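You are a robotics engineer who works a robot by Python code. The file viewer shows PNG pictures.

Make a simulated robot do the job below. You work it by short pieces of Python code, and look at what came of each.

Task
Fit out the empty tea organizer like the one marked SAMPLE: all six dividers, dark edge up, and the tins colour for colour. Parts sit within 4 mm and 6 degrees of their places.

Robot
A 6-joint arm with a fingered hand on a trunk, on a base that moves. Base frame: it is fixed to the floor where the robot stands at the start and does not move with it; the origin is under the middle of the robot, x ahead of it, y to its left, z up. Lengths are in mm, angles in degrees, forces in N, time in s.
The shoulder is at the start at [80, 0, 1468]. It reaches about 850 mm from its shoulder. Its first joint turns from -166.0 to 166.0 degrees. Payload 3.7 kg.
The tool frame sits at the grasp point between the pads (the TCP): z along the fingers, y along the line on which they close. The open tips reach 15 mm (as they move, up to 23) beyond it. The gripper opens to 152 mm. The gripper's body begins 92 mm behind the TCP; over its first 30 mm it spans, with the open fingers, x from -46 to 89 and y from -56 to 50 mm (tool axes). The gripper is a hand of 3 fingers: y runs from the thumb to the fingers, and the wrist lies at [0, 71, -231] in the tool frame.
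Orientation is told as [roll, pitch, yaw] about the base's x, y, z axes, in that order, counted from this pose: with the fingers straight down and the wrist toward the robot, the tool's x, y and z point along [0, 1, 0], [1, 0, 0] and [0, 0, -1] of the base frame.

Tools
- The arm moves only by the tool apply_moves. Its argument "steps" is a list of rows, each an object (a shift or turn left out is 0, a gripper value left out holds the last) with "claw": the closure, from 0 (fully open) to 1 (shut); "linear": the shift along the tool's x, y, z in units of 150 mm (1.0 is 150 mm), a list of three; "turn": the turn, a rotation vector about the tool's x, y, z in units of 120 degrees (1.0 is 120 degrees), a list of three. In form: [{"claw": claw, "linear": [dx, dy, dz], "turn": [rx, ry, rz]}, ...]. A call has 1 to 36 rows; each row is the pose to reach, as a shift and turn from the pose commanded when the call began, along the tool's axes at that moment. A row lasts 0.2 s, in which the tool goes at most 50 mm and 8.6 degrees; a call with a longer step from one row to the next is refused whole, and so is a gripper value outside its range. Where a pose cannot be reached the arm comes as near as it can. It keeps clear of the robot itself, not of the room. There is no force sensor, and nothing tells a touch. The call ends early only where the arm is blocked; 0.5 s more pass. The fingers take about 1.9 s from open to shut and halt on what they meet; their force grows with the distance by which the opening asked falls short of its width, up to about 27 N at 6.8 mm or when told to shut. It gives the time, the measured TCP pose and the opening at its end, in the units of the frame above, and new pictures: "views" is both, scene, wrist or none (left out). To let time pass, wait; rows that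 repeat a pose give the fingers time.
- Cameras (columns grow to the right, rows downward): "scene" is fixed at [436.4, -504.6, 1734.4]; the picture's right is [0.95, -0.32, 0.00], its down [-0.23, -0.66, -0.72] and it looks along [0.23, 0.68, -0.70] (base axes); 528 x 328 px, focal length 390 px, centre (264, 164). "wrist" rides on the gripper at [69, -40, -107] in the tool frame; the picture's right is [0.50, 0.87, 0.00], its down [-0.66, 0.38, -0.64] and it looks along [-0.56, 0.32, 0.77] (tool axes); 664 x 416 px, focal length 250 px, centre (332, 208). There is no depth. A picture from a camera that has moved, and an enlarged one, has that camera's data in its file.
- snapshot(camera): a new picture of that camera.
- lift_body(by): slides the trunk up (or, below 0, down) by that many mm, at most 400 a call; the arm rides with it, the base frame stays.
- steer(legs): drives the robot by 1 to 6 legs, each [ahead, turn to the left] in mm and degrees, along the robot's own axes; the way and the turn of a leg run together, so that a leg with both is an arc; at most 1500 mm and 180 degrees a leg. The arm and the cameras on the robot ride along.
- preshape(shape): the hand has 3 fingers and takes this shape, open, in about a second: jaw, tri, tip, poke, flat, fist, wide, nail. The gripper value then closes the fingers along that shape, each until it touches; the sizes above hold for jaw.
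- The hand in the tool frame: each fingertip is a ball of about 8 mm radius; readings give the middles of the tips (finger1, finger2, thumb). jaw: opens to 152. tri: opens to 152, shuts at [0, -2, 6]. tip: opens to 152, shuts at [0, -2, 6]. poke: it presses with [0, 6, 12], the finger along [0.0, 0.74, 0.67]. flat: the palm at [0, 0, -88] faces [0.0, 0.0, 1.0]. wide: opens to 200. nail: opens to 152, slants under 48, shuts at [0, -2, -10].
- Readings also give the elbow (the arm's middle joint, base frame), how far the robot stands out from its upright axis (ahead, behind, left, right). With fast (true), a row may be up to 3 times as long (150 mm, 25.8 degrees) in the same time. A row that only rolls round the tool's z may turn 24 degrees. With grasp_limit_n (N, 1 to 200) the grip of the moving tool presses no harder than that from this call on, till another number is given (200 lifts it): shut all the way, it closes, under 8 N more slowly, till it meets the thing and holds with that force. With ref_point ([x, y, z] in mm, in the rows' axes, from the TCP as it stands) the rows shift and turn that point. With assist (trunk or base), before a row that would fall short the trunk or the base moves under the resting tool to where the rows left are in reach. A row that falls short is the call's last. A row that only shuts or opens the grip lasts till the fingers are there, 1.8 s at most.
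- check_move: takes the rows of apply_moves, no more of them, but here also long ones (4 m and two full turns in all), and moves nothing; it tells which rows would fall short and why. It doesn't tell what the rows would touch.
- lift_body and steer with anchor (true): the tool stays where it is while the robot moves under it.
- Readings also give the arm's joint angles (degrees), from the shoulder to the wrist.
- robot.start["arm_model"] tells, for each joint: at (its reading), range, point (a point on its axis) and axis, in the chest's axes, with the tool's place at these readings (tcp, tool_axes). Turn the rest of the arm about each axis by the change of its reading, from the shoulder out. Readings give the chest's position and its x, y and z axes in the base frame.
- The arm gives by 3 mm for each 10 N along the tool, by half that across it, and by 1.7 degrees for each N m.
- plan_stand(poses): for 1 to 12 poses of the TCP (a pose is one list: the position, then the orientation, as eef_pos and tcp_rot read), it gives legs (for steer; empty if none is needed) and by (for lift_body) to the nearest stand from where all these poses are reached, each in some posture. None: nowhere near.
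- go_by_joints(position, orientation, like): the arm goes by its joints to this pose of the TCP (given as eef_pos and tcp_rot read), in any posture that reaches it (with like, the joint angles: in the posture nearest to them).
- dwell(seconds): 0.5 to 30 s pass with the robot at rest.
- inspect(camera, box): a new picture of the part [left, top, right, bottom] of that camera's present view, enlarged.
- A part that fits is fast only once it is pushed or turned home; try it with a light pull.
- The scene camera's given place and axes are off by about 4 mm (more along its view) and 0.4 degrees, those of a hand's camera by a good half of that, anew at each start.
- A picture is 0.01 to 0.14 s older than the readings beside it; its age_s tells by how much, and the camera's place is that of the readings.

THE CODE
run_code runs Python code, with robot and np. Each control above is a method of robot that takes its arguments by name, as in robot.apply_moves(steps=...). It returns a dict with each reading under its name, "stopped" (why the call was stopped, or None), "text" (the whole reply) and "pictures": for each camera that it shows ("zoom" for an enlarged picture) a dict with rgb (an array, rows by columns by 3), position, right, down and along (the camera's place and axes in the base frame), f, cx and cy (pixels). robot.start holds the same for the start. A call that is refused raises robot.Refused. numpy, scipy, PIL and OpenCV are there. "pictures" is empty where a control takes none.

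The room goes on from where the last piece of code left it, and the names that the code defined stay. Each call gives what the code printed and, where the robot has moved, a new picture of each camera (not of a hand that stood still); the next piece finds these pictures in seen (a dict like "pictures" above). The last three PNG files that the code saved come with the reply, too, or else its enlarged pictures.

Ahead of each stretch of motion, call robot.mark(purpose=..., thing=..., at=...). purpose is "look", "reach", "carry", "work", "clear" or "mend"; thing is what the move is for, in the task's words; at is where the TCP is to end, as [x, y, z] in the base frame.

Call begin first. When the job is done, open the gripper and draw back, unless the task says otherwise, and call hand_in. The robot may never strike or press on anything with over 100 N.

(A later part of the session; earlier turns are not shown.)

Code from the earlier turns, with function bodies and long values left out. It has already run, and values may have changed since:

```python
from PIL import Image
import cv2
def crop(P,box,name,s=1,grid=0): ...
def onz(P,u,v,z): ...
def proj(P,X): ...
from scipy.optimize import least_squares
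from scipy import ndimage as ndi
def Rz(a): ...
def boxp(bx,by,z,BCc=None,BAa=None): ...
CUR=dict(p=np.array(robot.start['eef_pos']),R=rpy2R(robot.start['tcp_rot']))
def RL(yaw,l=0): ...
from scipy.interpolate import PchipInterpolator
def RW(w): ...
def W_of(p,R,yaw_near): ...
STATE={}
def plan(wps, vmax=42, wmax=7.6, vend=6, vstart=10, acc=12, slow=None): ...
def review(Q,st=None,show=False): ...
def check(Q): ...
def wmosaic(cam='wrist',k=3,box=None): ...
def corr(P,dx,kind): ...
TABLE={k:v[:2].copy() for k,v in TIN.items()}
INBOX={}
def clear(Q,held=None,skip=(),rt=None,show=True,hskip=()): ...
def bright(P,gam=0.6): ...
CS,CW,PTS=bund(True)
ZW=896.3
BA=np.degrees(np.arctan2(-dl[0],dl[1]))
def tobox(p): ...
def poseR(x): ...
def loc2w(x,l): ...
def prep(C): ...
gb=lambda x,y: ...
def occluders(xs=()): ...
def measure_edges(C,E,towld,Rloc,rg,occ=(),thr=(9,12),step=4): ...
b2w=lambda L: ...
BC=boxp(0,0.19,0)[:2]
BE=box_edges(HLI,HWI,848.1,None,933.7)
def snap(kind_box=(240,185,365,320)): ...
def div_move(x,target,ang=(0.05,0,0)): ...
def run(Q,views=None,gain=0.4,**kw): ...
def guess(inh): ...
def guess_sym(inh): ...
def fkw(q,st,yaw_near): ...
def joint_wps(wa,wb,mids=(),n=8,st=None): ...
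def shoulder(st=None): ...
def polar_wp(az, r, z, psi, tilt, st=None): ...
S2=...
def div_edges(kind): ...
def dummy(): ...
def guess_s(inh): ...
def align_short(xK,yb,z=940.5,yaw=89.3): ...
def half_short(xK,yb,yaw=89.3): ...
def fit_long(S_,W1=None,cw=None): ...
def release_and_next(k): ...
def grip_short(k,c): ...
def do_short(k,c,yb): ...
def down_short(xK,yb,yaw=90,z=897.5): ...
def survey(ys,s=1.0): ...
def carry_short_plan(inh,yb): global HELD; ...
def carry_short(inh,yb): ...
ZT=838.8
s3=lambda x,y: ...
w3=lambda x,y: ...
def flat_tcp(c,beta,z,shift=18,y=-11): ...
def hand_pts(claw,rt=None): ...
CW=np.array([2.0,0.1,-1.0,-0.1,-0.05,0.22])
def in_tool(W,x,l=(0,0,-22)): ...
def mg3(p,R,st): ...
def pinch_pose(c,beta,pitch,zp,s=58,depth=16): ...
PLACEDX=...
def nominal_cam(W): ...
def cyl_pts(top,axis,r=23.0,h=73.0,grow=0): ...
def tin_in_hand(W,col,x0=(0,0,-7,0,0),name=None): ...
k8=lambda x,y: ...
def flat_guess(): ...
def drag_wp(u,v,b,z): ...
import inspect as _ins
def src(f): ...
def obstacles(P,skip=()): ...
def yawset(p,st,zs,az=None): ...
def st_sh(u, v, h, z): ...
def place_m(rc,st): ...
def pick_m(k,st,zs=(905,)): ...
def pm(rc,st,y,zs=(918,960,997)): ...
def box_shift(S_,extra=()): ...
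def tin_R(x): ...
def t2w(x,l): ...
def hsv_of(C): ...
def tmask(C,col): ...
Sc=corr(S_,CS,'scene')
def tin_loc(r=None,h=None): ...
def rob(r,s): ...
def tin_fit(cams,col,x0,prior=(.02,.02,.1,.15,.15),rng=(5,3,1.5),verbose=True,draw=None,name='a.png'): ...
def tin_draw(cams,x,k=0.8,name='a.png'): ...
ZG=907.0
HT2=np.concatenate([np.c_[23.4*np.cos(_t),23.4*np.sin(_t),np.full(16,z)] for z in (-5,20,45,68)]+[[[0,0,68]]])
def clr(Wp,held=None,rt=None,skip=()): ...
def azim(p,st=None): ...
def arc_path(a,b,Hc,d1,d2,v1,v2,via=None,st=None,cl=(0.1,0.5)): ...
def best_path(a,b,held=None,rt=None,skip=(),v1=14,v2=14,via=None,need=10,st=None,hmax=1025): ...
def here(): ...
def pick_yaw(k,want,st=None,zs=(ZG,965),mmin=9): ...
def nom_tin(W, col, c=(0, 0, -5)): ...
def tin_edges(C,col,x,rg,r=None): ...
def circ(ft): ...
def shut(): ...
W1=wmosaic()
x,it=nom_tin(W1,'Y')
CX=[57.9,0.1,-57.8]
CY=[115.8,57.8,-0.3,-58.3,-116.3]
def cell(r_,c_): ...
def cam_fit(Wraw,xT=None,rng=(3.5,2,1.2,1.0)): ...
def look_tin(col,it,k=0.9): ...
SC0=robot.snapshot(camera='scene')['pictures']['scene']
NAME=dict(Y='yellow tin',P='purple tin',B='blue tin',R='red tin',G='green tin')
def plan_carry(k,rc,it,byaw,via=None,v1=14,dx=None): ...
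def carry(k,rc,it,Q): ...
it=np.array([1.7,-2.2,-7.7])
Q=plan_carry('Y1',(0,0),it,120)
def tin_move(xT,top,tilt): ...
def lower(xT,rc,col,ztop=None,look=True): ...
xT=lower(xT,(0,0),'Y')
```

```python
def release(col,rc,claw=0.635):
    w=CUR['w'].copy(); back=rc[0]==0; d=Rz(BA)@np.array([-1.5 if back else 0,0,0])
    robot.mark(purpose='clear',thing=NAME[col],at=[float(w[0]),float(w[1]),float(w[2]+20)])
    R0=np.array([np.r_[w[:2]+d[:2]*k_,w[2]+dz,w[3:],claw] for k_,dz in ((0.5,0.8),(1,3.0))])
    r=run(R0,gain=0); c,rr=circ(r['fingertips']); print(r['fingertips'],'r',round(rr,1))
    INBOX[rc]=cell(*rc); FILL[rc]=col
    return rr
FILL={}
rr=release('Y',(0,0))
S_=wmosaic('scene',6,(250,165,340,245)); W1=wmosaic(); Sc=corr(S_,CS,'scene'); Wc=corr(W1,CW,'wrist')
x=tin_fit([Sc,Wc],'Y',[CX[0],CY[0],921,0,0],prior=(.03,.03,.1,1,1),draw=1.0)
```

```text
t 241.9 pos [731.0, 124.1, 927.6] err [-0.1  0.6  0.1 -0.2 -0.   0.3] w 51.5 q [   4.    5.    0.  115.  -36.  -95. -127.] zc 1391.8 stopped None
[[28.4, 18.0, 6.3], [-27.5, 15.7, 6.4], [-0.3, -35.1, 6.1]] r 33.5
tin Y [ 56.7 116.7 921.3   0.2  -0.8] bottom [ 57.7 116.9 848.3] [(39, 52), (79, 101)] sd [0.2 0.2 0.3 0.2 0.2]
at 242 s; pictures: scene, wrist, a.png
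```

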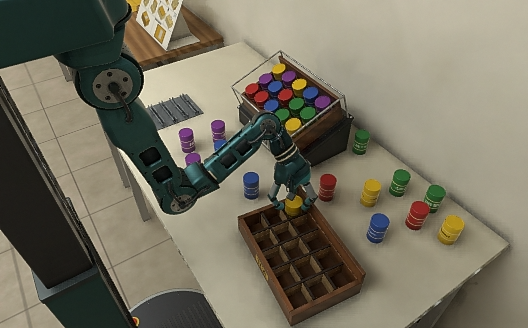

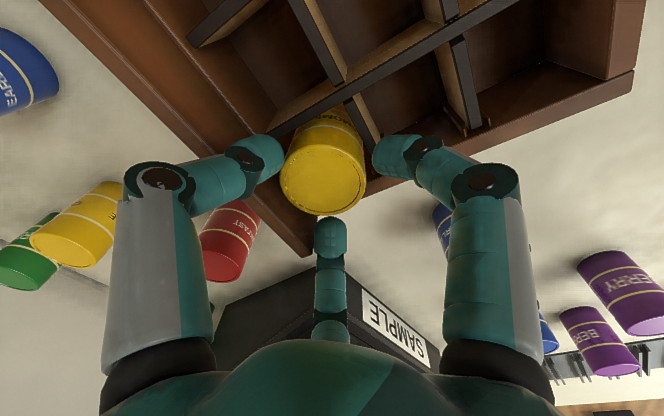

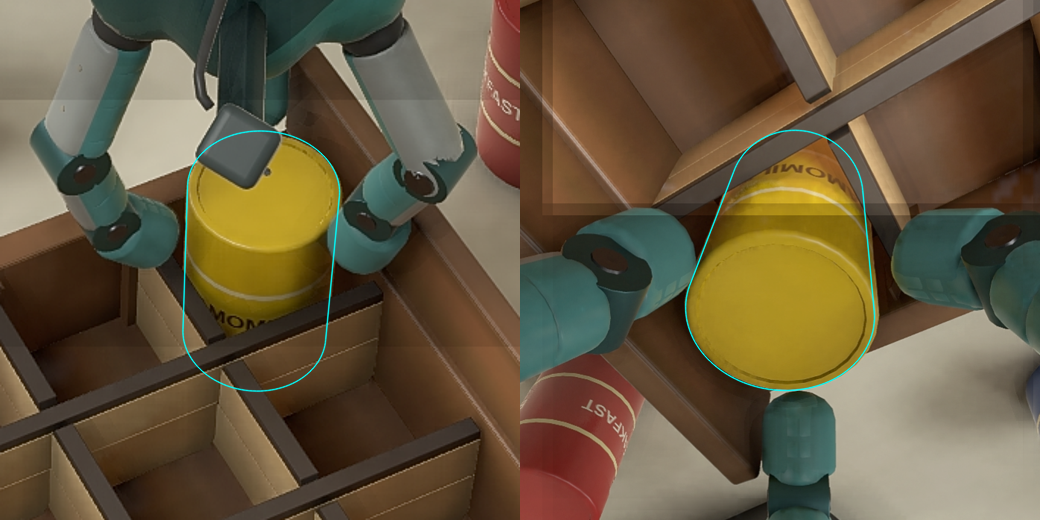

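```python
def reach(k,want,zg=909.0,via=None,mmin=9,yw=None):
    yw=pick_yaw(k,want,mmin=mmin) if yw is None else yw
    a=here(); b=np.r_[TABLE[k],zg,yw,0,0,0.58]
    Wp=best_path(a,b,v1=16,v2=26,via=via,need=11); g=np.clip((np.linalg.norm(Wp[:,:2]-a[:2],axis=1)-15)/80,0,1); Wp[:,6]=a[6]+(b[6]-a[6])*g
    Q=plan(Wp[1:],vstart=10,vend=6,acc=10); m=review(Q); mm=min(mg3(q[:3],RW(q),CUR['st']) for q in Q); print('mast',round(mm,1)); clear(Q)
    assert check(Q) and m>0 and mm>-2
    robot.mark(purpose='reach',thing=NAME[k[0]],at=[float(x) for x in b[:3]])
    r=run(Q,gain=0.5)
    return grip(k)
def grip(k):
    W1=wmosaic('wrist',3,(220,70,441,270)); x,it=nom_tin(W1,k[0],(0,0,CUR['p'][2]-913)); print('before',it.round(1),x[3:].round(1))
    tin_draw([corr(W1,CW,'wrist')],x)
    assert np.linalg.norm(it[:2])<5.5 and -11<it[2]<-2
    r=shut(); c,rr=circ(r['fingertips']); assert 27<rr<32.5
    return np.r_[c,it[2]]
it=reach('P3',BA+120,zg=909.5)
Q=plan_carry('P3',(0,1),it,120)
xT=carry('P3',(0,1),it,Q)
```

```text
P3 yaw 161 psi 103 margin 9.5 clear 21.4
path (np.float64(952.4689588831014), 130, 110) 464
rows 14 min margin 8.4 at 7 min j2 6.2
mast 8.4
clear: [('hand-in00', 1.9, 0), ('hand-hiback', 2.1, 0), ('hand-P3', 7.9, 13), ('hand-case', 18.1, 13), ('hand-left', 21.8, 0), ('hand-B1', 23.4, 10), ('hand-back', 23.9, 0)]
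check: every row is in reach
t 245.2 pos [623.3, 527.0, 910.4] err [ 0.6 -0.4  0.9 -0.1  0.2  0.2] w 62.7 q [ -52.   30.    0.   73.  -40.  -97. -102.] zc 1391.8 stopped None
before [ 1.6  0.9 -4.1] [0.4 0. ]
shut 246.6 42.8 [[25.8, 15.4, 6.1], [-25.2, 14.4, 6.1], [0.8, -28.8, 6.1]] centre [0.6 0.5] r 29.3 [623.5, 527.2, 910.5]
path (np.float64(1004.4032042078851), 130, 12) 556
rows 17 min margin 1.0 at 7 min j2 11.9
mast 1.0
clear: [('held-hiback', 6.9, 16), ('held-back', 8.0, 16), ('held-in00', 10.3, 15), ('held-div1', 11.8, 16), ('held-div2', 11.9, 16), ('held-div3', 12.1, 16), ('held-B1', 13.2, 4)]
check: every row is in reach
t 250.5 pos [740.2, 62.8, 970.7] err [-1.2  0.2 -1.7 -0.1 -0.2 -0.1] w 43.1 q [  16.   12.    0.  117.  -31. -100. -141.] zc 1391.8 stopped None
[[25.8, 15.4, 6.1], [-25.2, 14.4, 6.1], [0.8, -28.8, 6.1]] [0.6 0.5] 29.3
cam [ 1.53 -2.37  0.52 -0.12  0.06 -0.05] 181 191
tin P [ 55.6  56.2 974.1   1.    0. ] bottom [ 55.6  57.5 901.1] [(94, 99)] sd [0.2 0.3 0.3 0.2 0.2]
tin P [ 56.3  57.8 972.8   0.    0.7] bottom [ 55.5  57.9 899.8] [(74, 85), (88, 102)] sd [0.2 0.3 0.3 0.2 0.2]
at 250 s; pictures: scene, wrist, a.png
```

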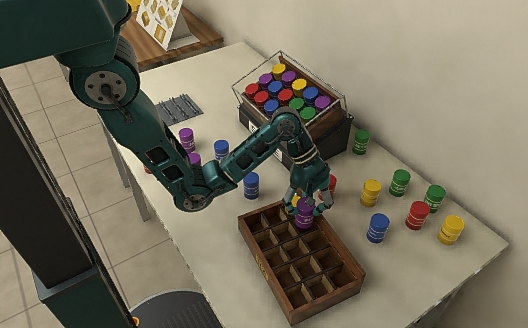

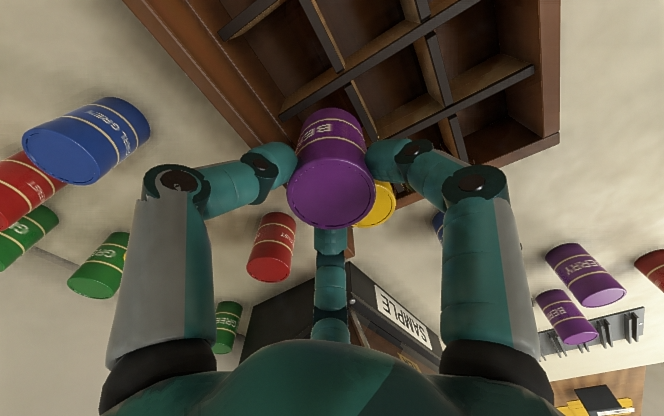

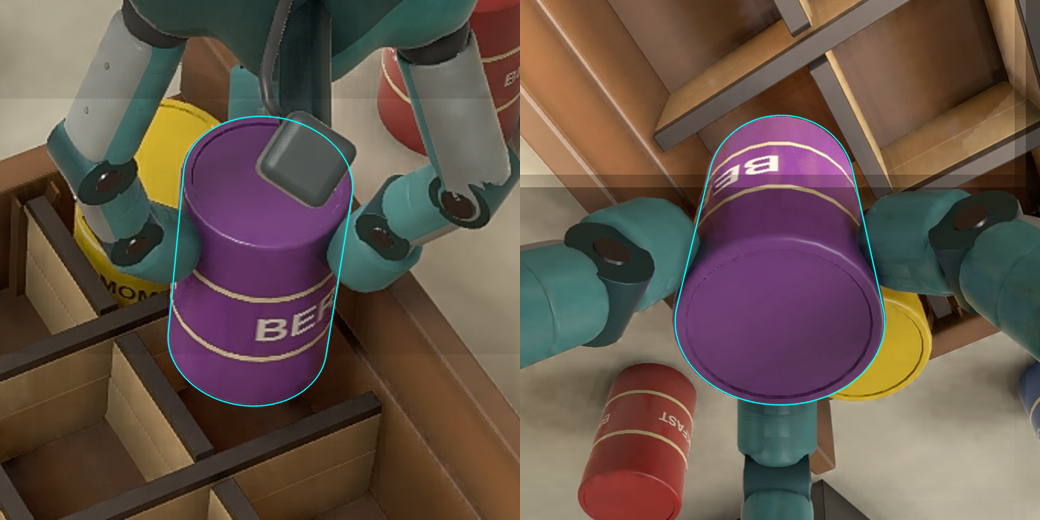

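```python
def seated(rc,col,k=1.0):
    q=proj(SC0,np.r_[cell(*rc),910][None])[0]
    S_=wmosaic('scene',6,(int(q[0])-42,int(q[1])-30,min(528,int(q[0])+42),min(328,int(q[1])+24))); W1=wmosaic('wrist',3,(220,70,441,270)); Sc=corr(S_,CS,'scene'); Wc=corr(W1,CW,'wrist')
    return tin_fit([Sc,Wc],col,[CX[rc[0]],CY[rc[1]],921,0,0],prior=(.03,.03,.1,1,1),draw=k)
def place(xT,rc,col,claw=0.645):
    lower(xT,rc,col,look=False); e=STATE['err']; ft=np.array(STATE['r']['fingertips'])
    if np.linalg.norm(e[:3])>3.2 or np.abs(ft-np.array(STATE['ft'])).max()>2.6:
        print('CHECK: not released'); look_tin(col,np.r_[circ(ft)[0],-5],k=1.0); return None
    rr=release(col,rc,claw); return seated(rc,col)
x=place(xT,(0,1),'P')
```

```text
rows 7 min margin 15.6 at 0 min j2 6.0
clear: [('hand-in00', 0.5, 6), ('hand-hiback', 2.0, 6), ('hand-div1', 16.7, 6), ('hand-back', 17.6, 6), ('hand-div2', 19.0, 6), ('hand-div3', 19.0, 6), ('hand-div0', 46.1, 6)]
t 252.4 pos [737.7, 62.4, 923.0] err [-2.  -0.1 -1.5  0.1  0.1 -0. ] w 43.1 q [  16.    6.    0.  113.  -30.  -89. -135.] zc 1391.8 stopped None
[[25.8, 15.4, 6.1], [-25.2, 14.4, 6.1], [0.8, -28.8, 6.1]]
t 253.3 pos [737.8, 63.3, 928.5] err [-0.4  1.   1.   0.1  0.1  0.2] w 50.1 q [  16.    6.    0.  114.  -30.  -90. -135.] zc 1391.8 stopped None
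[[29.2, 17.4, 6.4], [-29.0, 16.7, 6.5], [0.1, -33.7, 5.1]] r 33.7
tin P [ 54.5  59.1 924.4  -0.   -0.3] bottom [ 54.9  59.1 851.4] [(13, 43), (59, 66)] sd [0.2 0.3 0.3 0.4 0.3]
at 253 s; pictures: scene, wrist, a.png
```

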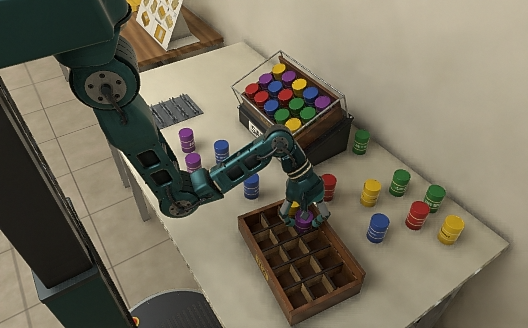

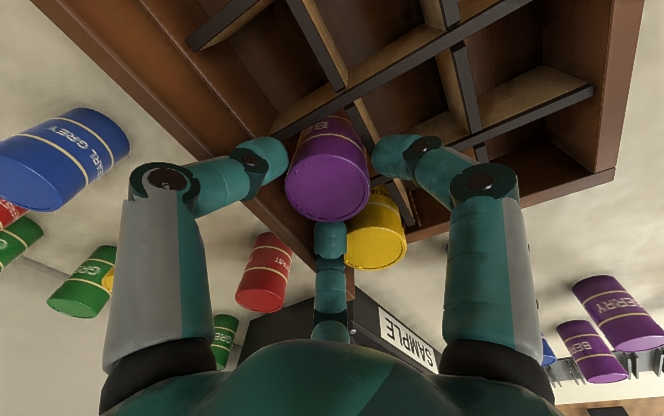

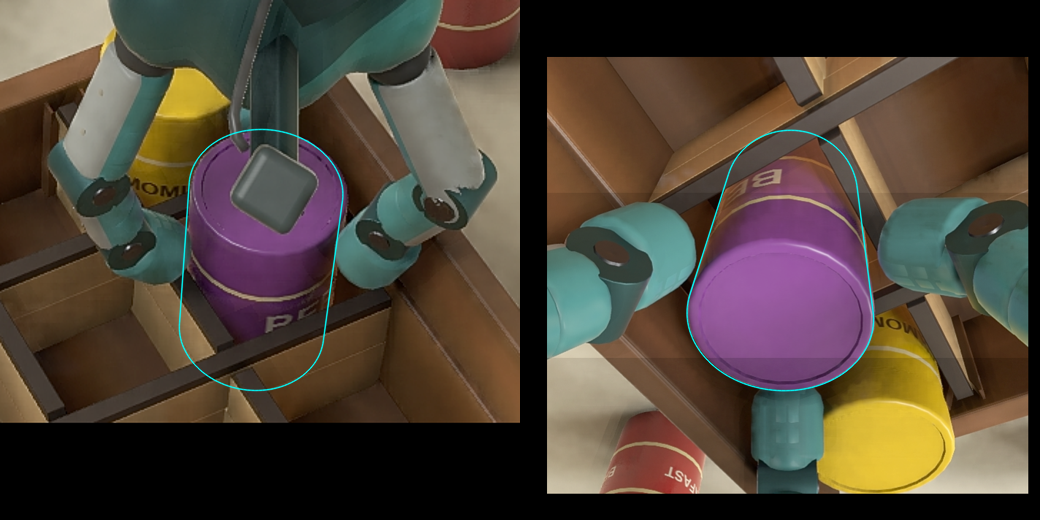

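```python
def seated(rc,col,k=1.0):
    q=proj(SC0,np.r_[cell(*rc),910][None])[0]; x0=[CX[rc[0]],CY[rc[1]],921,0,0]
    S_=wmosaic('scene',6,(int(q[0])-42,int(q[1])-30,min(528,int(q[0])+42),min(328,int(q[1])+24))); W1=wmosaic(); Sc=corr(S_,CS,'scene'); Wc=corr(W1,cam_fit(W1,np.array(x0)),'wrist')
    return tin_fit([Sc,Wc],col,x0,prior=(.03,.03,.1,1,1),draw=k)
x=seated((0,1),'P'); assert abs(x[2]-921)<2
def plan_carry(k,rc,it,byaw,via=None,v1=14,dx=None,bulge=0):
    R=RL(BA+byaw); dx=(-0.8 if rc[0]==0 else 0) if dx is None else dx
    b=np.r_[boxp(CX[rc[0]]+dx,CY[rc[1]],978.5)-R@it,BA+byaw,0,0,1.0]
    held=HT2+np.array([it[0],it[1],it[2]+5])
    a=here(); Wp=best_path(a,b,held,rt=29.5,skip=(k,'table'),via=via,v1=v1,need=11)
    Q=plan(Wp[1:],vstart=9,vend=6,acc=10); m=review(Q); mm=min(mg3(q[:3],RW(q),CUR['st']) for q in Q); print('mast',round(mm,1)); clear(Q,held,skip=(k,'table'),rt=29.5)
    assert check(Q) and m>0 and mm>-1
    return Q
def pick_yaw(k,want,st=None,zs=(ZG,965),mmin=9,pmin=118):
    st=CUR['st'] if st is None else st; p=TABLE[k]; az=azim(p,st); c=[]
    for ψ in np.arange(pmin,171,3):
        m=min(mg3(np.r_[p,z],RL(az+ψ),st) for z in zs); cc=clr(np.array([np.r_[p,z,az+ψ,0,0,0.56] for z in (ZG,950,990)]),skip=(k,))[1].min()
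        c.append((min(m,mmin)*10+min(cc,14)*10-abs(az+ψ-want),az+ψ,m,cc))
    c=max(c); print(k,'yaw',round(c[1]),'psi',round(c[1]-az),'margin',round(c[2],1),'clear',round(c[3],1)); return c[1]
it=reach('Y2',BA+120,zg=909)
Q=plan_carry('Y2',(0,2),it,120)
xT=carry('Y2',(0,2),it,Q)
```

```text
cam [-1.34 -2.11  0.27 -0.15  0.2  -0.08] 192 196
tin P [ 56.   58.5 923.8  -0.2  -0.6] bottom [ 56.8  58.2 850.8] [(35, 50), (59, 67)] sd [0.2 0.3 0.3 0.4 0.3]
Traceback (most recent call last):
  File "code150", line 5, in <module>
    x=seated((0,1),'P'); assert abs(x[2]-921)<2
                                ^^^^^^^^^^^^^^^
AssertionError
at 253 s; pictures: a.png
```

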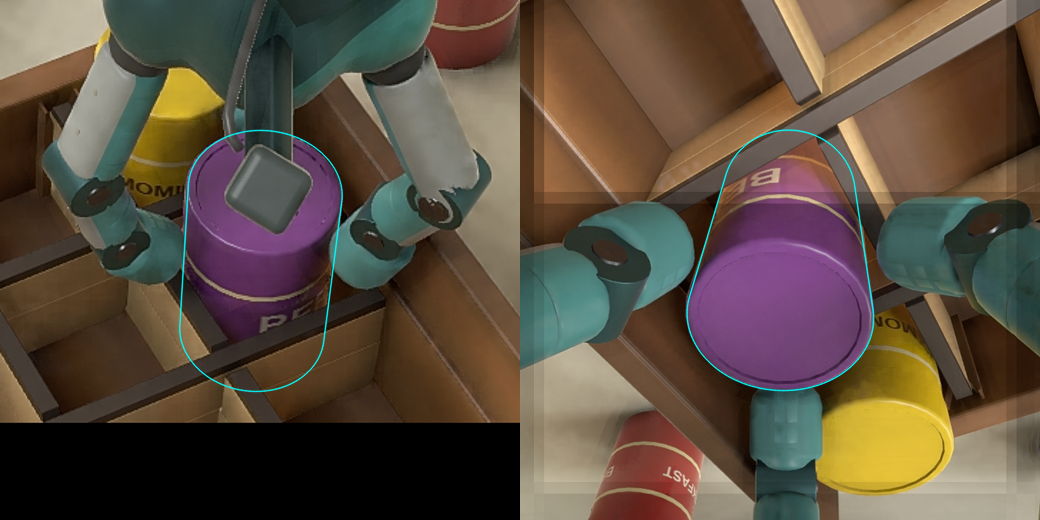

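```python
def plan_carry(k,rc,it,byaw,via=None,v1=14,dx=None,bulge=0):
    R=RL(BA+byaw); dx=(-0.8 if rc[0]==0 else 0) if dx is None else dx
    b=np.r_[boxp(CX[rc[0]]+dx,CY[rc[1]],978.5)-R@it,BA+byaw,0,0,1.0]
    held=HT2+np.array([it[0],it[1],it[2]+5])
    a=here(); Wp=best_path(a,b,held,rt=29.5,skip=(k,'table'),via=via,v1=v1,need=11)
    Q=plan(Wp[1:],vstart=9,vend=6,acc=10); m=review(Q); mm=min(mg3(q[:3],RW(q),CUR['st']) for q in Q); print('mast',round(mm,1)); clear(Q,held,skip=(k,'table'),rt=29.5)
    assert check(Q) and m>0 and mm>-1
    return Q
def pick_yaw(k,want,st=None,zs=(ZG,965),mmin=9,pmin=118):
    st=CUR['st'] if st is None else st; p=TABLE[k]; az=azim(p,st); c=[]
    for ψ in np.arange(pmin,171,3):
        m=min(mg3(np.r_[p,z],RL(az+ψ),st) for z in zs); cc=clr(np.array([np.r_[p,z,az+ψ,0,0,0.56] for z in (ZG,950,990)]),skip=(k,))[1].min()
        c.append((min(m,mmin)*10+min(cc,14)*10-abs(az+ψ-want),az+ψ,m,cc))
    c=max(c); print(k,'yaw',round(c[1]),'psi',round(c[1]-az),'margin',round(c[2],1),'clear',round(c[3],1)); return c[1]
def box_look(name='b.png',s=1.0):
    S_=wmosaic('scene',6,(230,175,375,328)); Sc=corr(S_,CS,'scene'); im=bright(S_,.8)['rgb'].copy()
    for rc,col in FILL.items():
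        print(rc,end=' '); x=tin_fit([Sc],col,[CX[rc[0]],CY[rc[1]],921.1,0,0],prior=(.03,.03,9,9,9),rng=(4,2.5,1.5),verbose=False)
        if x is None: continue
        print(col,(x[:2]-[CX[rc[0]],CY[rc[1]]]).round(1),end=';'); INBOX[rc]=boxp(*np.r_[np.clip(x[:2],np.array([CX[rc[0]],CY[rc[1]]])-2.5,np.array([CX[rc[0]],CY[rc[1]]])+2.5),0])[:2]
        t=np.linspace(0,2*np.pi,60); q=proj(Sc,t2w(x,np.c_[23.4*np.cos(t),23.4*np.sin(t),0*t])); cv2.polylines(im,[((q-.5)*16).astype(np.int32)],True,(0,255,255),1,cv2.LINE_AA,4)
    print(); crop(dict(rgb=im),(1400,1080,2230,1960),name,s)
it=reach('Y2',BA+120,zg=909)
box_look()
```

```text
Y2 yaw 156 psi 157 margin 10.0 clear 31.7
path (np.float64(952.5149160483729), 130, 110) 286
rows 10 min margin 10.9 at 9 min j2 6.9
mast 10.9
clear: [('hand-hiback', -0.3, 1), ('hand-in00', 1.6, 0), ('hand-in01', 3.4, 0), ('hand-Y2', 7.9, 9), ('hand-back', 24.2, 0), ('hand-div1', 24.8, 0), ('hand-div3', 26.8, 0)]
check: every row is in reach
t 255.9 pos [972.7, 112.0, 909.8] err [-0.8  1.1  0.8 -0.2  0.   0.1] w 62.6 q [  13.   50.    0.   35.  -22.  -50. -145.] zc 1393.6 stopped None
before [ 0.9 -1.9 -5.1] [ 0.5 -0. ]
shut 257.2 43.5 [[26.6, 15.6, 6.5], [-24.9, 13.4, 5.9], [-0.1, -30.3, 6.0]] centre [ 1.5 -0.5] r 29.8 [972.3, 112.0, 907.9]
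(0, 0) Y [-6.9 -3.1];(0, 1) P [0.3 1.2];
at 257 s; pictures: scene, wrist, a.png, b.png
```

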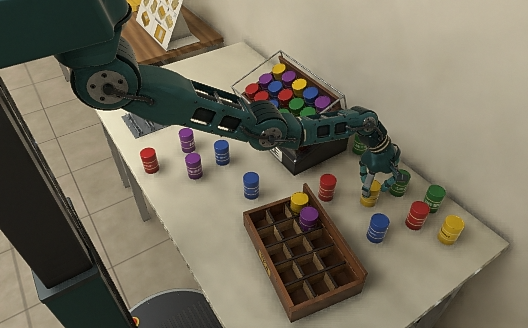

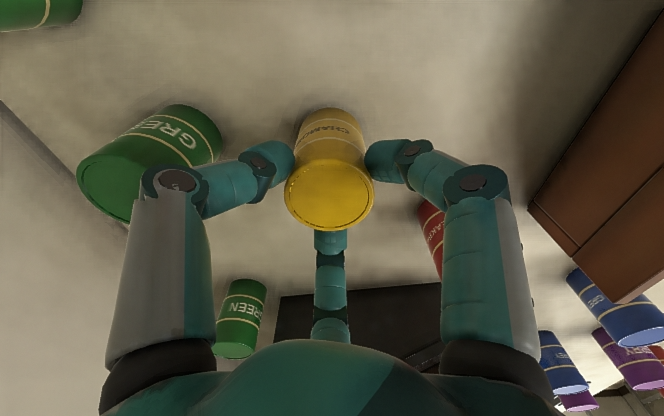

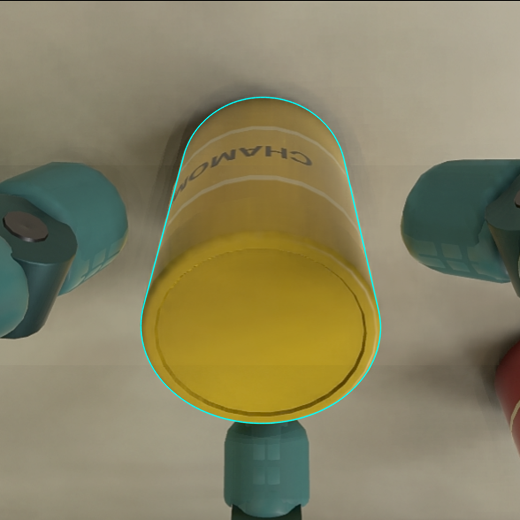

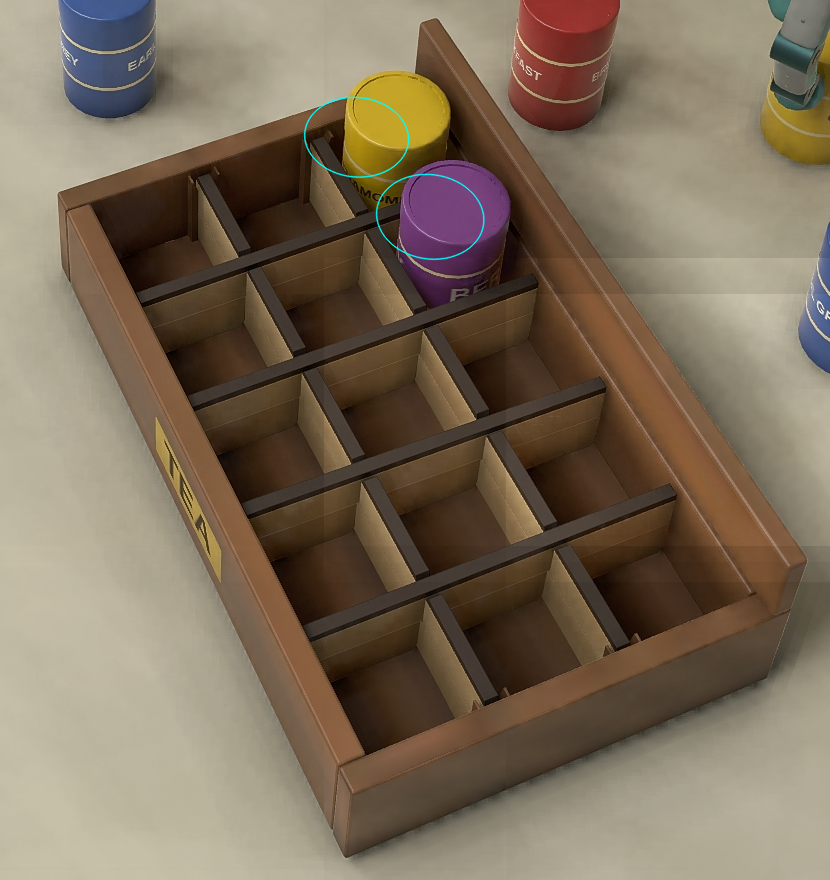

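```python
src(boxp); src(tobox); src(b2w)
BC0=np.array(BC,float).copy(); BA0=BA
S_=wmosaic('scene',6,(230,175,375,328)); Sc=corr(S_,CS,'scene')
pts={(-96,154,ZW):(59,193),(-96,-154,ZW):(336,766),(96,-154,933.7):(806,560),(96,154,933.7):(436,18)}
A=np.array(list(pts)); Bp=np.array([onz(Sc,1400+u,1080+v,p[2]) for p,(u,v) in pts.items()])
f=least_squares(lambda y:((A@Rz(y[2]).T)[:,:2]+y[:2]-Bp[:,:2]).ravel(),[*BC0,BA0]); print(f.x,f.fun.round(1))
BC=f.x[:2].copy(); BA=float(f.x[2])
def box_fit(S_,apply=True,rng=(3,2,1.2)):
    global BC,BA
    Sc=prep(corr(S_,CS,'scene')); B0=(BC.copy(),BA)
    for rg in rng:
        tins=[(np.r_[cell(*rc),ZT+46],Rz(BA),(25,25,38)) for rc in FILL]
        L,Qm,N,sc,ei=measure_edges(Sc,BE,b2w,Rz(BA),rg,occluders(PLACEDX)+tins,thr=(4,12),step=3)
        f=least_squares(lambda y:((proj(Sc,b2w(L@Rz(y[2]).T+np.r_[y[:2],0]))-Qm)*N).sum(1)*sc,[0,0,0],loss='cauchy',f_scale=0.3)
        BC=BC+(Rz(BA)@np.r_[f.x[:2],0])[:2]; BA=BA+float(f.x[2])
    d=np.r_[BC-B0[0],BA-B0[1]]; print('box',BC.round(1),round(BA,2),'change',d.round(2),'from start',(BC-BC0).round(1),round(BA-BA0,1),(np.abs(f.fun)<.4).sum(),len(L))
    if not apply: BC,BA=B0
    return d
box_fit(S_)
for rc in FILL: INBOX[rc]=cell(*rc)
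box_look()
out=survey([86.8,28.9,-28.9,-87.5])
```

```text
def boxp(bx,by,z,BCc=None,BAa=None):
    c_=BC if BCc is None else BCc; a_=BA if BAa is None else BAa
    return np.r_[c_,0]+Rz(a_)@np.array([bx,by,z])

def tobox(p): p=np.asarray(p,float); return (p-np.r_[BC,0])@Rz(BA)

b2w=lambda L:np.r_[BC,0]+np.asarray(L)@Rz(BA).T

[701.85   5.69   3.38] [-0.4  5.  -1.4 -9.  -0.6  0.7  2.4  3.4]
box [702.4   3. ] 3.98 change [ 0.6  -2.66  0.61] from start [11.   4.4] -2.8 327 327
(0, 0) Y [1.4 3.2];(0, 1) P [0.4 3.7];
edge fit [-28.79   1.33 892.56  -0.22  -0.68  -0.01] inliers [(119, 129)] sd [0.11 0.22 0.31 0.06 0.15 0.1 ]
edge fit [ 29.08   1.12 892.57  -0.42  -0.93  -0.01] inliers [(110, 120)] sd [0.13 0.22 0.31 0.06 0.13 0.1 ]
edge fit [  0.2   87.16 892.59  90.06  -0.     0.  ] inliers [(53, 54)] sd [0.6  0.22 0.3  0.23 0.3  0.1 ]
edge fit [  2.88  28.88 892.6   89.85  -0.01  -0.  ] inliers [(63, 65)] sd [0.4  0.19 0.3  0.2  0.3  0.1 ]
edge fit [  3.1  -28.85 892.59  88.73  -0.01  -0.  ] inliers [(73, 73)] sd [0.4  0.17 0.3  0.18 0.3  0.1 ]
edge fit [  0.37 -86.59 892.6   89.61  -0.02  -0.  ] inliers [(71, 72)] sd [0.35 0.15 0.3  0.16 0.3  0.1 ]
at 257 s; pictures: b.png, a.png
```

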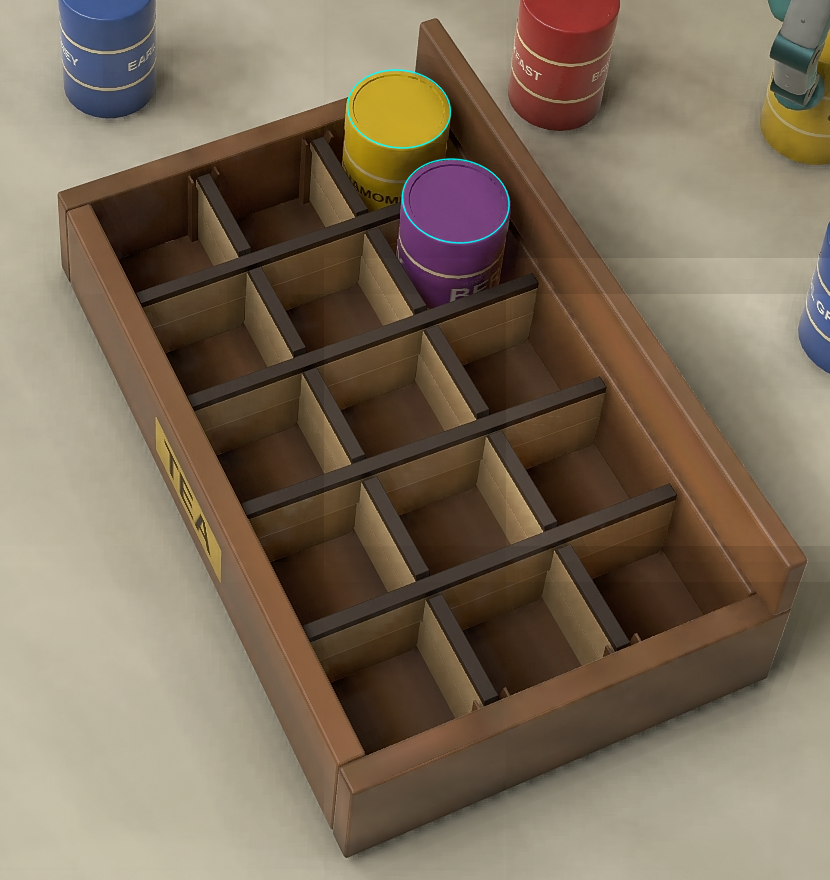

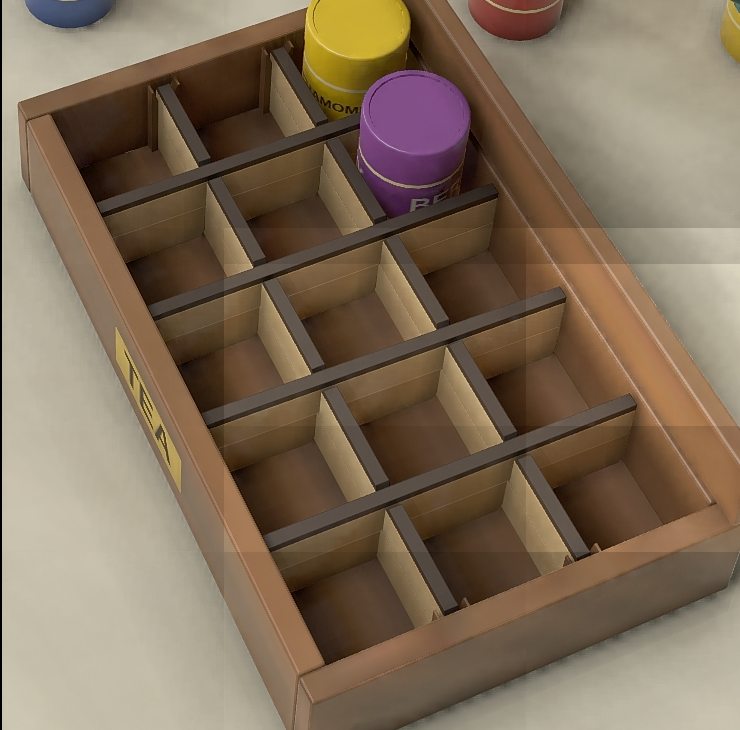

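```python
def smoothed(a,Q):
    P_=np.vstack([a,Q]); t=np.arange(-1,len(Q)+1.01,0.2); X=np.stack([np.interp(t,np.arange(len(P_)),P_[:,j]) for j in range(7)],1)
    return np.vstack([ndi.uniform_filter1d(X,9,axis=0,mode='nearest')[::2],X[1::4]])
def best_rows(a,b,held=None,rt=None,skip=(),via=None,need=12,v1s=(16,28,40),v2s=(16,30),hmax=1030,claw_d=(15,95),bulge=0,verbose=True,**pk):
    a=np.array(a,float); b=np.array(b,float); ks_,c0=clr(np.array([a,b]),held,rt,skip); C=[]
    for Hc in np.arange(max(a[2],b[2])+(2 if max(a[2],b[2])>935 else 25),hmax,5):
        for d1 in (130,70,35):
            for d2 in (110,60,30,14):
                for v1 in v1s:
                    for v2 in v2s:
                        Wp=arc_path(a,b,Hc,d1,d2,v1,v2,via); C.append((np.linalg.norm(np.diff(Wp[:,:3],axis=0),axis=1).sum()+(8 if d2<20 else 0),(Hc,d1,d2,v1,v2),Wp))
    C.sort(key=lambda c:c[0])
    def okay(X):
        _,c=clr(X,held,rt,skip); d0=np.linalg.norm(X[:,:2]-a[:2],axis=1); d1_=np.linalg.norm(X[:,:2]-b[:2],axis=1)
        req=np.minimum(need,np.minimum(np.minimum(c0[:,:1],cv[:,:1])-0.8+0.7*d0,np.minimum(c0[:,1:],cv[:,1:])-0.8+0.7*d1_)); return (c>=req).all()
    up=np.array([0,0,1,0,0,0,0.]); cv=np.stack([clr(np.array([e+up*z for z in range(0,50,5)]),held,rt,skip)[1].min(1) for e in (a,b)],1)
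    for ln,par,Wp in C:
        dd=np.linalg.norm(Wp[:,:2]-a[:2],axis=1); Wp[:,6]=a[6]+(b[6]-a[6])*np.clip((dd-claw_d[0])/(min(claw_d[1],dd[-1]*.8)-claw_d[0]),0,1)
        f=dd/dd[-1]; Wp[:,3]+=bulge*4*f*(1-f)
        if not okay(Wp[2:-2:2]): continue
        Q=plan(Wp[1:],**dict(dict(vstart=9,vend=6,acc=9),**pk))
        if okay(smoothed(a,Q)):
            if verbose: print('path',[int(v) for v in par],round(ln))
            return Q
    raise RuntimeError('no path')
def vet(Q,held=None,skip=(),rt=None):
    m=review(Q); mm=min(mg3(q[:3],RW(q),CUR['st']) for q in Q); print('mast',round(mm,1)); clear(smoothed(here(),Q),held,skip=skip,rt=rt)
    assert check(Q) and m>0 and mm>-1
def plan_carry(k,rc,it,byaw,via=None,dx=None,bulge=0):
    R=RL(BA+byaw); dx=(-0.8 if rc[0]==0 else 0) if dx is None else dx
    b=np.r_[boxp(CX[rc[0]]+dx,CY[rc[1]],978.5)-R@it,BA+byaw,0,0,1.0]; held=HT2+np.array([it[0],it[1],it[2]+5])
    Q=best_rows(here(),b,held,29.5,(k,'table'),via,v1s=(14,30),bulge=bulge); vet(Q,held,(k,'table'),29.5); return Q
def reach(k,want,zg=909.0,via=None,mmin=9,yw=None,bulge=0,go=True):
    yw=pick_yaw(k,want,mmin=mmin) if yw is None else yw
    b=np.r_[TABLE[k],zg,yw,0,0,0.58]; Q=best_rows(here(),b,via=via,v2s=(26,36),bulge=bulge,need=13); vet(Q)
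    if not go: return Q
    robot.mark(purpose='reach',thing=NAME[k[0]],at=[float(x) for x in b[:3]])
    r=run(Q,gain=0.5)
    return grip(k)
for i,y_ in ((2,87.1),(3,28.9),(4,-86.9),(5,-28.9)): PLACEDX[i][1][1]=y_
PLACEDX[0][1][1]=PLACEDX[1][1][1]=0.5
CY=[116.0,58.0,0.0,-58.0,-115.9]
for rc in FILL: INBOX[rc]=cell(*rc)
import time; t0=time.time()
Q=plan_carry('Y2',(0,2),it,120); print(time.time()-t0)
xT=carry('Y2',(0,2),it,Q)
Sc,Wc=STATE['cams']; S2=corr(wmosaic('scene',6,(250,175,350,260)),CS,'scene')
xp=tin_fit([S2,Wc],'P',[CX[0],CY[1]+2,922,0,0],prior=(.03,.03,.03,3,3),draw=1.0,name='b.png')
```

```text
Traceback (most recent call last):
  File "code153", line 45, in <module>
    Q=plan_carry('Y2',(0,2),it,120); print(time.time()-t0)
  File "code153", line 32, in plan_carry
    Q=best_rows(here(),b,held,29.5,(k,'table'),via,v1s=(14,30),bulge=bulge); vet(Q,held,(k,'table'),29.5); return Q
  File "code153", line 25, in best_rows
    raise RuntimeError('no path')
RuntimeError: no path
at 257 s; pictures: none, as the robot has not moved
```

```python
def plan(wps,vmax=42,wmax=7.6,vend=6,vstart=10,acc=12,slow=None,alat=13):
    P_=[np.r_[CUR['w'],CUR['claw']]]
    for w in wps:
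        w=list(w)+[0,0,None][len(w)-4:]
        if w[6] is None: w[6]=P_[-1][6]
        P_.append(np.array(w,float))
    P_=np.array(P_); D=np.diff(P_,axis=0)
    s=np.r_[0,np.cumsum(np.maximum(np.maximum(np.linalg.norm(D[:,:3],axis=1),np.linalg.norm(D[:,3:6],axis=1)*vmax/wmax),1e-3))]
    F=PchipInterpolator(s,P_); ss=np.linspace(0,s[-1],400); Q=F(ss); dQ=np.diff(Q,axis=0)
    dl=np.linalg.norm(dQ[:,:3],axis=1); ds=np.maximum(np.maximum(dl,np.linalg.norm(dQ[:,3:6],axis=1)*vmax/wmax),1e-6)
    V=ndi.gaussian_filter1d(dQ[:,:3]/ds[:,None],max(1,5/ds.mean()),axis=0,mode='nearest'); kap=np.linalg.norm(np.gradient(V,axis=0),axis=1)/ds
    v=np.minimum(vmax,np.maximum(np.sqrt(alat/np.maximum(kap,1e-6)),max(vstart,vend))); v[0]=min(v[0],vstart); v[-1]=min(v[-1],vend)
    for i in range(1,len(v)): v[i]=min(v[i],np.sqrt(v[i-1]**2+2*acc*ds[i]))
    for i in range(len(v)-2,-1,-1): v[i]=min(v[i],np.sqrt(v[i+1]**2+2*acc*ds[i]))
    t=np.r_[0,np.cumsum(ds/v)]; n=max(1,int(np.ceil(t[-1])))
    return F(np.interp(np.arange(1,n+1)*t[-1]/n,t,ss))
t0=time.time()
Q=plan_carry('Y2',(0,2),it,120,dx=-2); print(time.time()-t0); print(np.array([np.r_[tobox(q[:3]),q[3]] for q in Q]).round(0)); dummy()
```

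```text
Traceback (most recent call last):
  File "code154", line 18, in <module>
    Q=plan_carry('Y2',(0,2),it,120,dx=-2); print(time.time()-t0); print(np.array([np.r_[tobox(q[:3]),q[3]] for q in Q]).round(0)); dummy()
  File "code153", line 32, in plan_carry
    Q=best_rows(here(),b,held,29.5,(k,'table'),via,v1s=(14,30),bulge=bulge); vet(Q,held,(k,'table'),29.5); return Q
  File "code153", line 25, in best_rows
    raise RuntimeError('no path')
RuntimeError: no path
at 257 s; pictures: none, as the robot has not moved
```

```python
a=here(); R=RL(BA+120); b=np.r_[boxp(CX[0]-2,CY[2],978.5)-R@it,BA+120,0,0,1.0]; held=HT2+np.array([it[0],it[1],it[2]+5]); print(a,b,it)
Wp=arc_path(a,b,1025,70,14,14,30); ks_,c=clr(Wp,held,29.5,('Y2','table'))
for w_,cc in zip(Wp,c.T): j=cc.argmin(); print(tobox(w_[:3]).round(0),ks_[j],round(cc[j],1))
```

```text
[973.11 111.46 909.4  155.41   0.     0.05   1.  ] [759.16   8.17 973.37 123.98   0.     0.     1.  ] [ 1.49 -0.51 -5.13]
[278.  89. 909.] G2 37.9
[278.  89. 916.] G2 40.0
[278.  89. 923.] G2 42.5
[273.  87. 962.] G2 62.8
[259.  82. 995.] B3 66.4
[ 237.   73. 1017.] B3 63.8
[ 213.   63. 1025.] B3 61.4
[ 177.   49. 1025.] B3 61.1
[ 141.   35. 1025.] hiback 32.1
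[ 106.   21. 1025.] hiback 24.3
[  70.    6. 1025.] hiback 24.3
[  65.    4. 1023.] hiback 22.7
[  61.    3. 1019.] hiback 18.4
[  58.    2. 1012.] hiback 12.7
[  57.    1. 1003.] hiback 7.9
[ 57.   1. 988.] hiback 7.4
[ 57.   1. 973.] hiback 7.4
at 257 s; pictures: none, as the robot has not moved
```

```python
_s=_ins.getsource(best_rows).replace("-0.8+0.7*d0","-1.3+0.7*np.maximum(d0-1.5,0)").replace("-0.8+0.7*d1_","-1.3+0.7*np.maximum(d1_-1.5,0)").replace("v2s=(16,30)","v2s=(16,30,42)").replace("hmax=1030","hmax=1036")
BR_SRC=_s; exec(_s)
t0=time.time()
Q=plan_carry('Y2',(0,2),it,120,dx=-2); print(time.time()-t0); print(np.array([np.r_[tobox(q[:3]),q[3]] for q in Q]).round(0))
xT=carry('Y2',(0,2),it,Q)
Sc,Wc=STATE['cams']; S2=corr(wmosaic('scene',6,(250,175,350,260)),CS,'scene')
xp=tin_fit([S2,Wc],'P',[CX[0],CY[1]+2,922,0,0],prior=(.03,.03,.03,3,3),draw=1.0,name='b.png')
```

```text
path [1015, 130, 60, 14, 42] 338
rows 14 min margin 11.8 at 10 min j2 15.7
mast 11.8
clear: [('hand-hiback', 5.8, 41), ('held-hiback', 7.4, 33), ('held-back', 10.0, 60), ('held-in01', 12.2, 60), ('held-div1', 13.7, 40), ('held-div3', 13.9, 60), ('held-div5', 14.1, 60)]
check: every row is in reach
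5.425962686538696
[[ 278.   89.  922.  155.]
 [ 274.   88.  942.  154.]
 [ 264.   84.  966.  152.]
 [ 243.   76.  988.  149.]
 [ 213.   63. 1005.  146.]
 [ 179.   50. 1013.  142.]
 [ 142.   35. 1015.  137.]
 [ 108.   22. 1015.  132.]
 [  83.   12. 1015.  128.]
 [  65.    5. 1015.  126.]
 [  57.    1. 1014.  124.]
 [  57.    1. 1000.  124.]
 [  57.    1.  983.  124.]
 [  57.    1.  973.  124.]]
t 260.5 pos [759.2, 8.3, 971.6] err [ 0.   0.1 -1.8  0.2  0.1  0. ] w 43.1 q [  24.   16.    0.  111.  -28.  -96. -145.] zc 1391.7 stopped None
[[24.6, 14.9, 6.0], [-24.9, 13.4, 5.9], [-0.1, -30.3, 6.0]] [ 0.3 -1.2] 29.1
cam [ 0.23 -0.72 -1.28 -0.05  0.02 -0.13] 242 247
tin Y [ 56.2  -2.  976.8   0.4   0.4] bottom [ 55.8  -1.6 903.8] [(91, 104)] sd [0.2 0.3 0.2 0.2 0.2]
tin Y [ 56.1  -2.1 976.9   0.4   0.2] bottom [ 55.8  -1.6 903.9] [(73, 85), (93, 100)] sd [0.2 0.2 0.2 0.2 0.1]
tin P [ 56.8  57.7 925.4   0.   -0. ] bottom [ 56.9  57.7 852.4] [(16, 19), (45, 47)] sd [0.2 0.6 0.6 0.1 0.1]
at 260 s; pictures: scene, wrist, a.png, b.png
```

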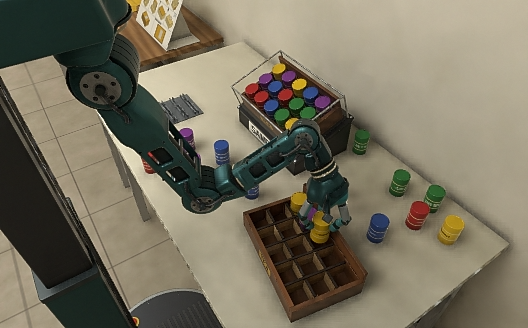

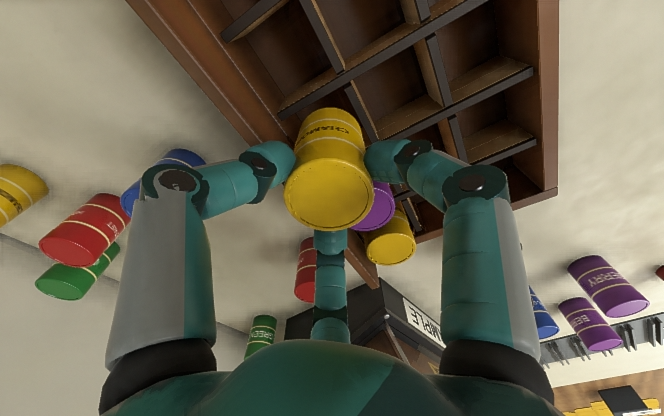

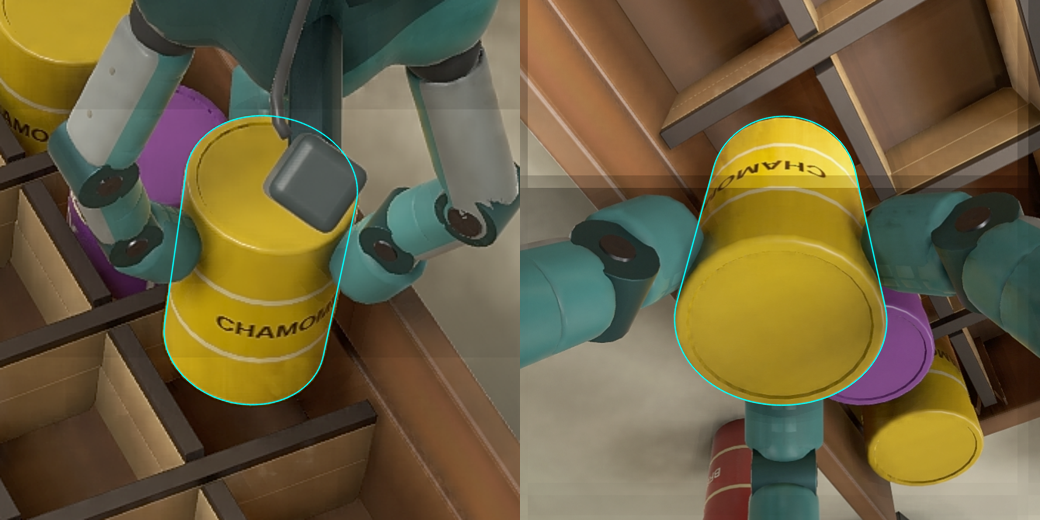

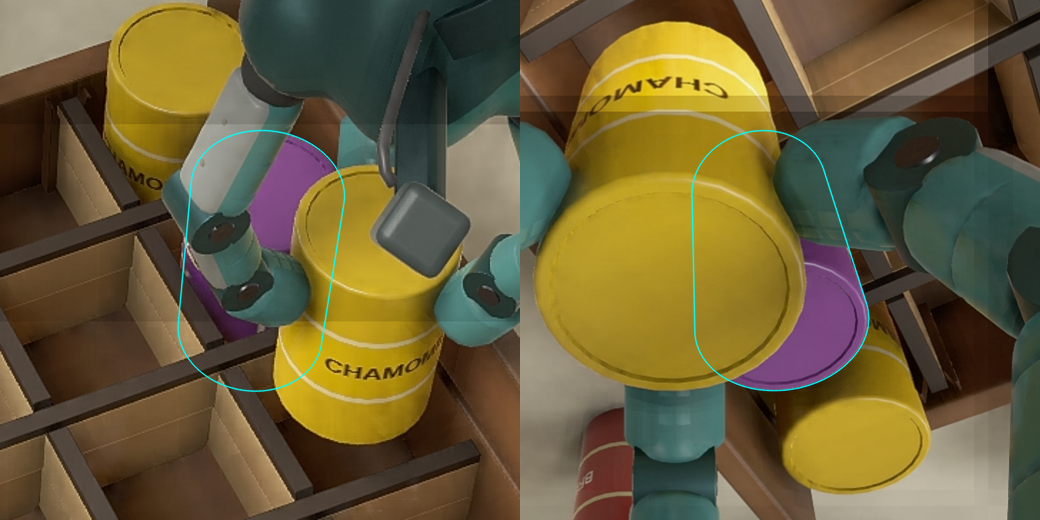

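```python
xy_=tin_fit([S2,Wc],'Y',[CX[0],CY[0]+1,923,0,0],prior=(.03,.03,.03,3,3),draw=1.0,name='b.png')
S3=corr(wmosaic('scene',6,(230,175,375,328)),CS,'scene')
im=cv2.resize(bright(S3,.6)['rgb'][1380:1860,1560:2160],None,fx=2,fy=2,interpolation=cv2.INTER_CUBIC)
for z_,colr in ((848.1,(0,255,255)),(852,(255,0,0))):
    for P_ in ([(-20,25.9),(-10,25.9)],[(0,-31.9),(10,-31.9)],[(50,-31.9),(60,-31.9)],[(0,-89.9),(10,-89.9)],[(50,-89.9),(60,-89.9)],[(26,-45),(26,-55)],[(83.7,-45),(83.7,-55)],[(-50,-31.9),(-40,-31.9)]):
        q=(proj(S3,np.array([boxp(*p,z_) for p in P_]))-[1560,1380])*2-.5; cv2.line(im,tuple((q[0]*16).astype(int)),tuple((q[1]*16).astype(int)),colr,1,cv2.LINE_AA,4)
Image.fromarray(im).save('a.png')
```

```text
tin Y [ 58.1 117.3 922.9  -0.    0.2] bottom [ 57.9 117.2 849.9] [(46, 53), (75, 89)] sd [0.1 0.2 0.2 0.1 0.1]
at 260 s; pictures: b.png, a.png
```

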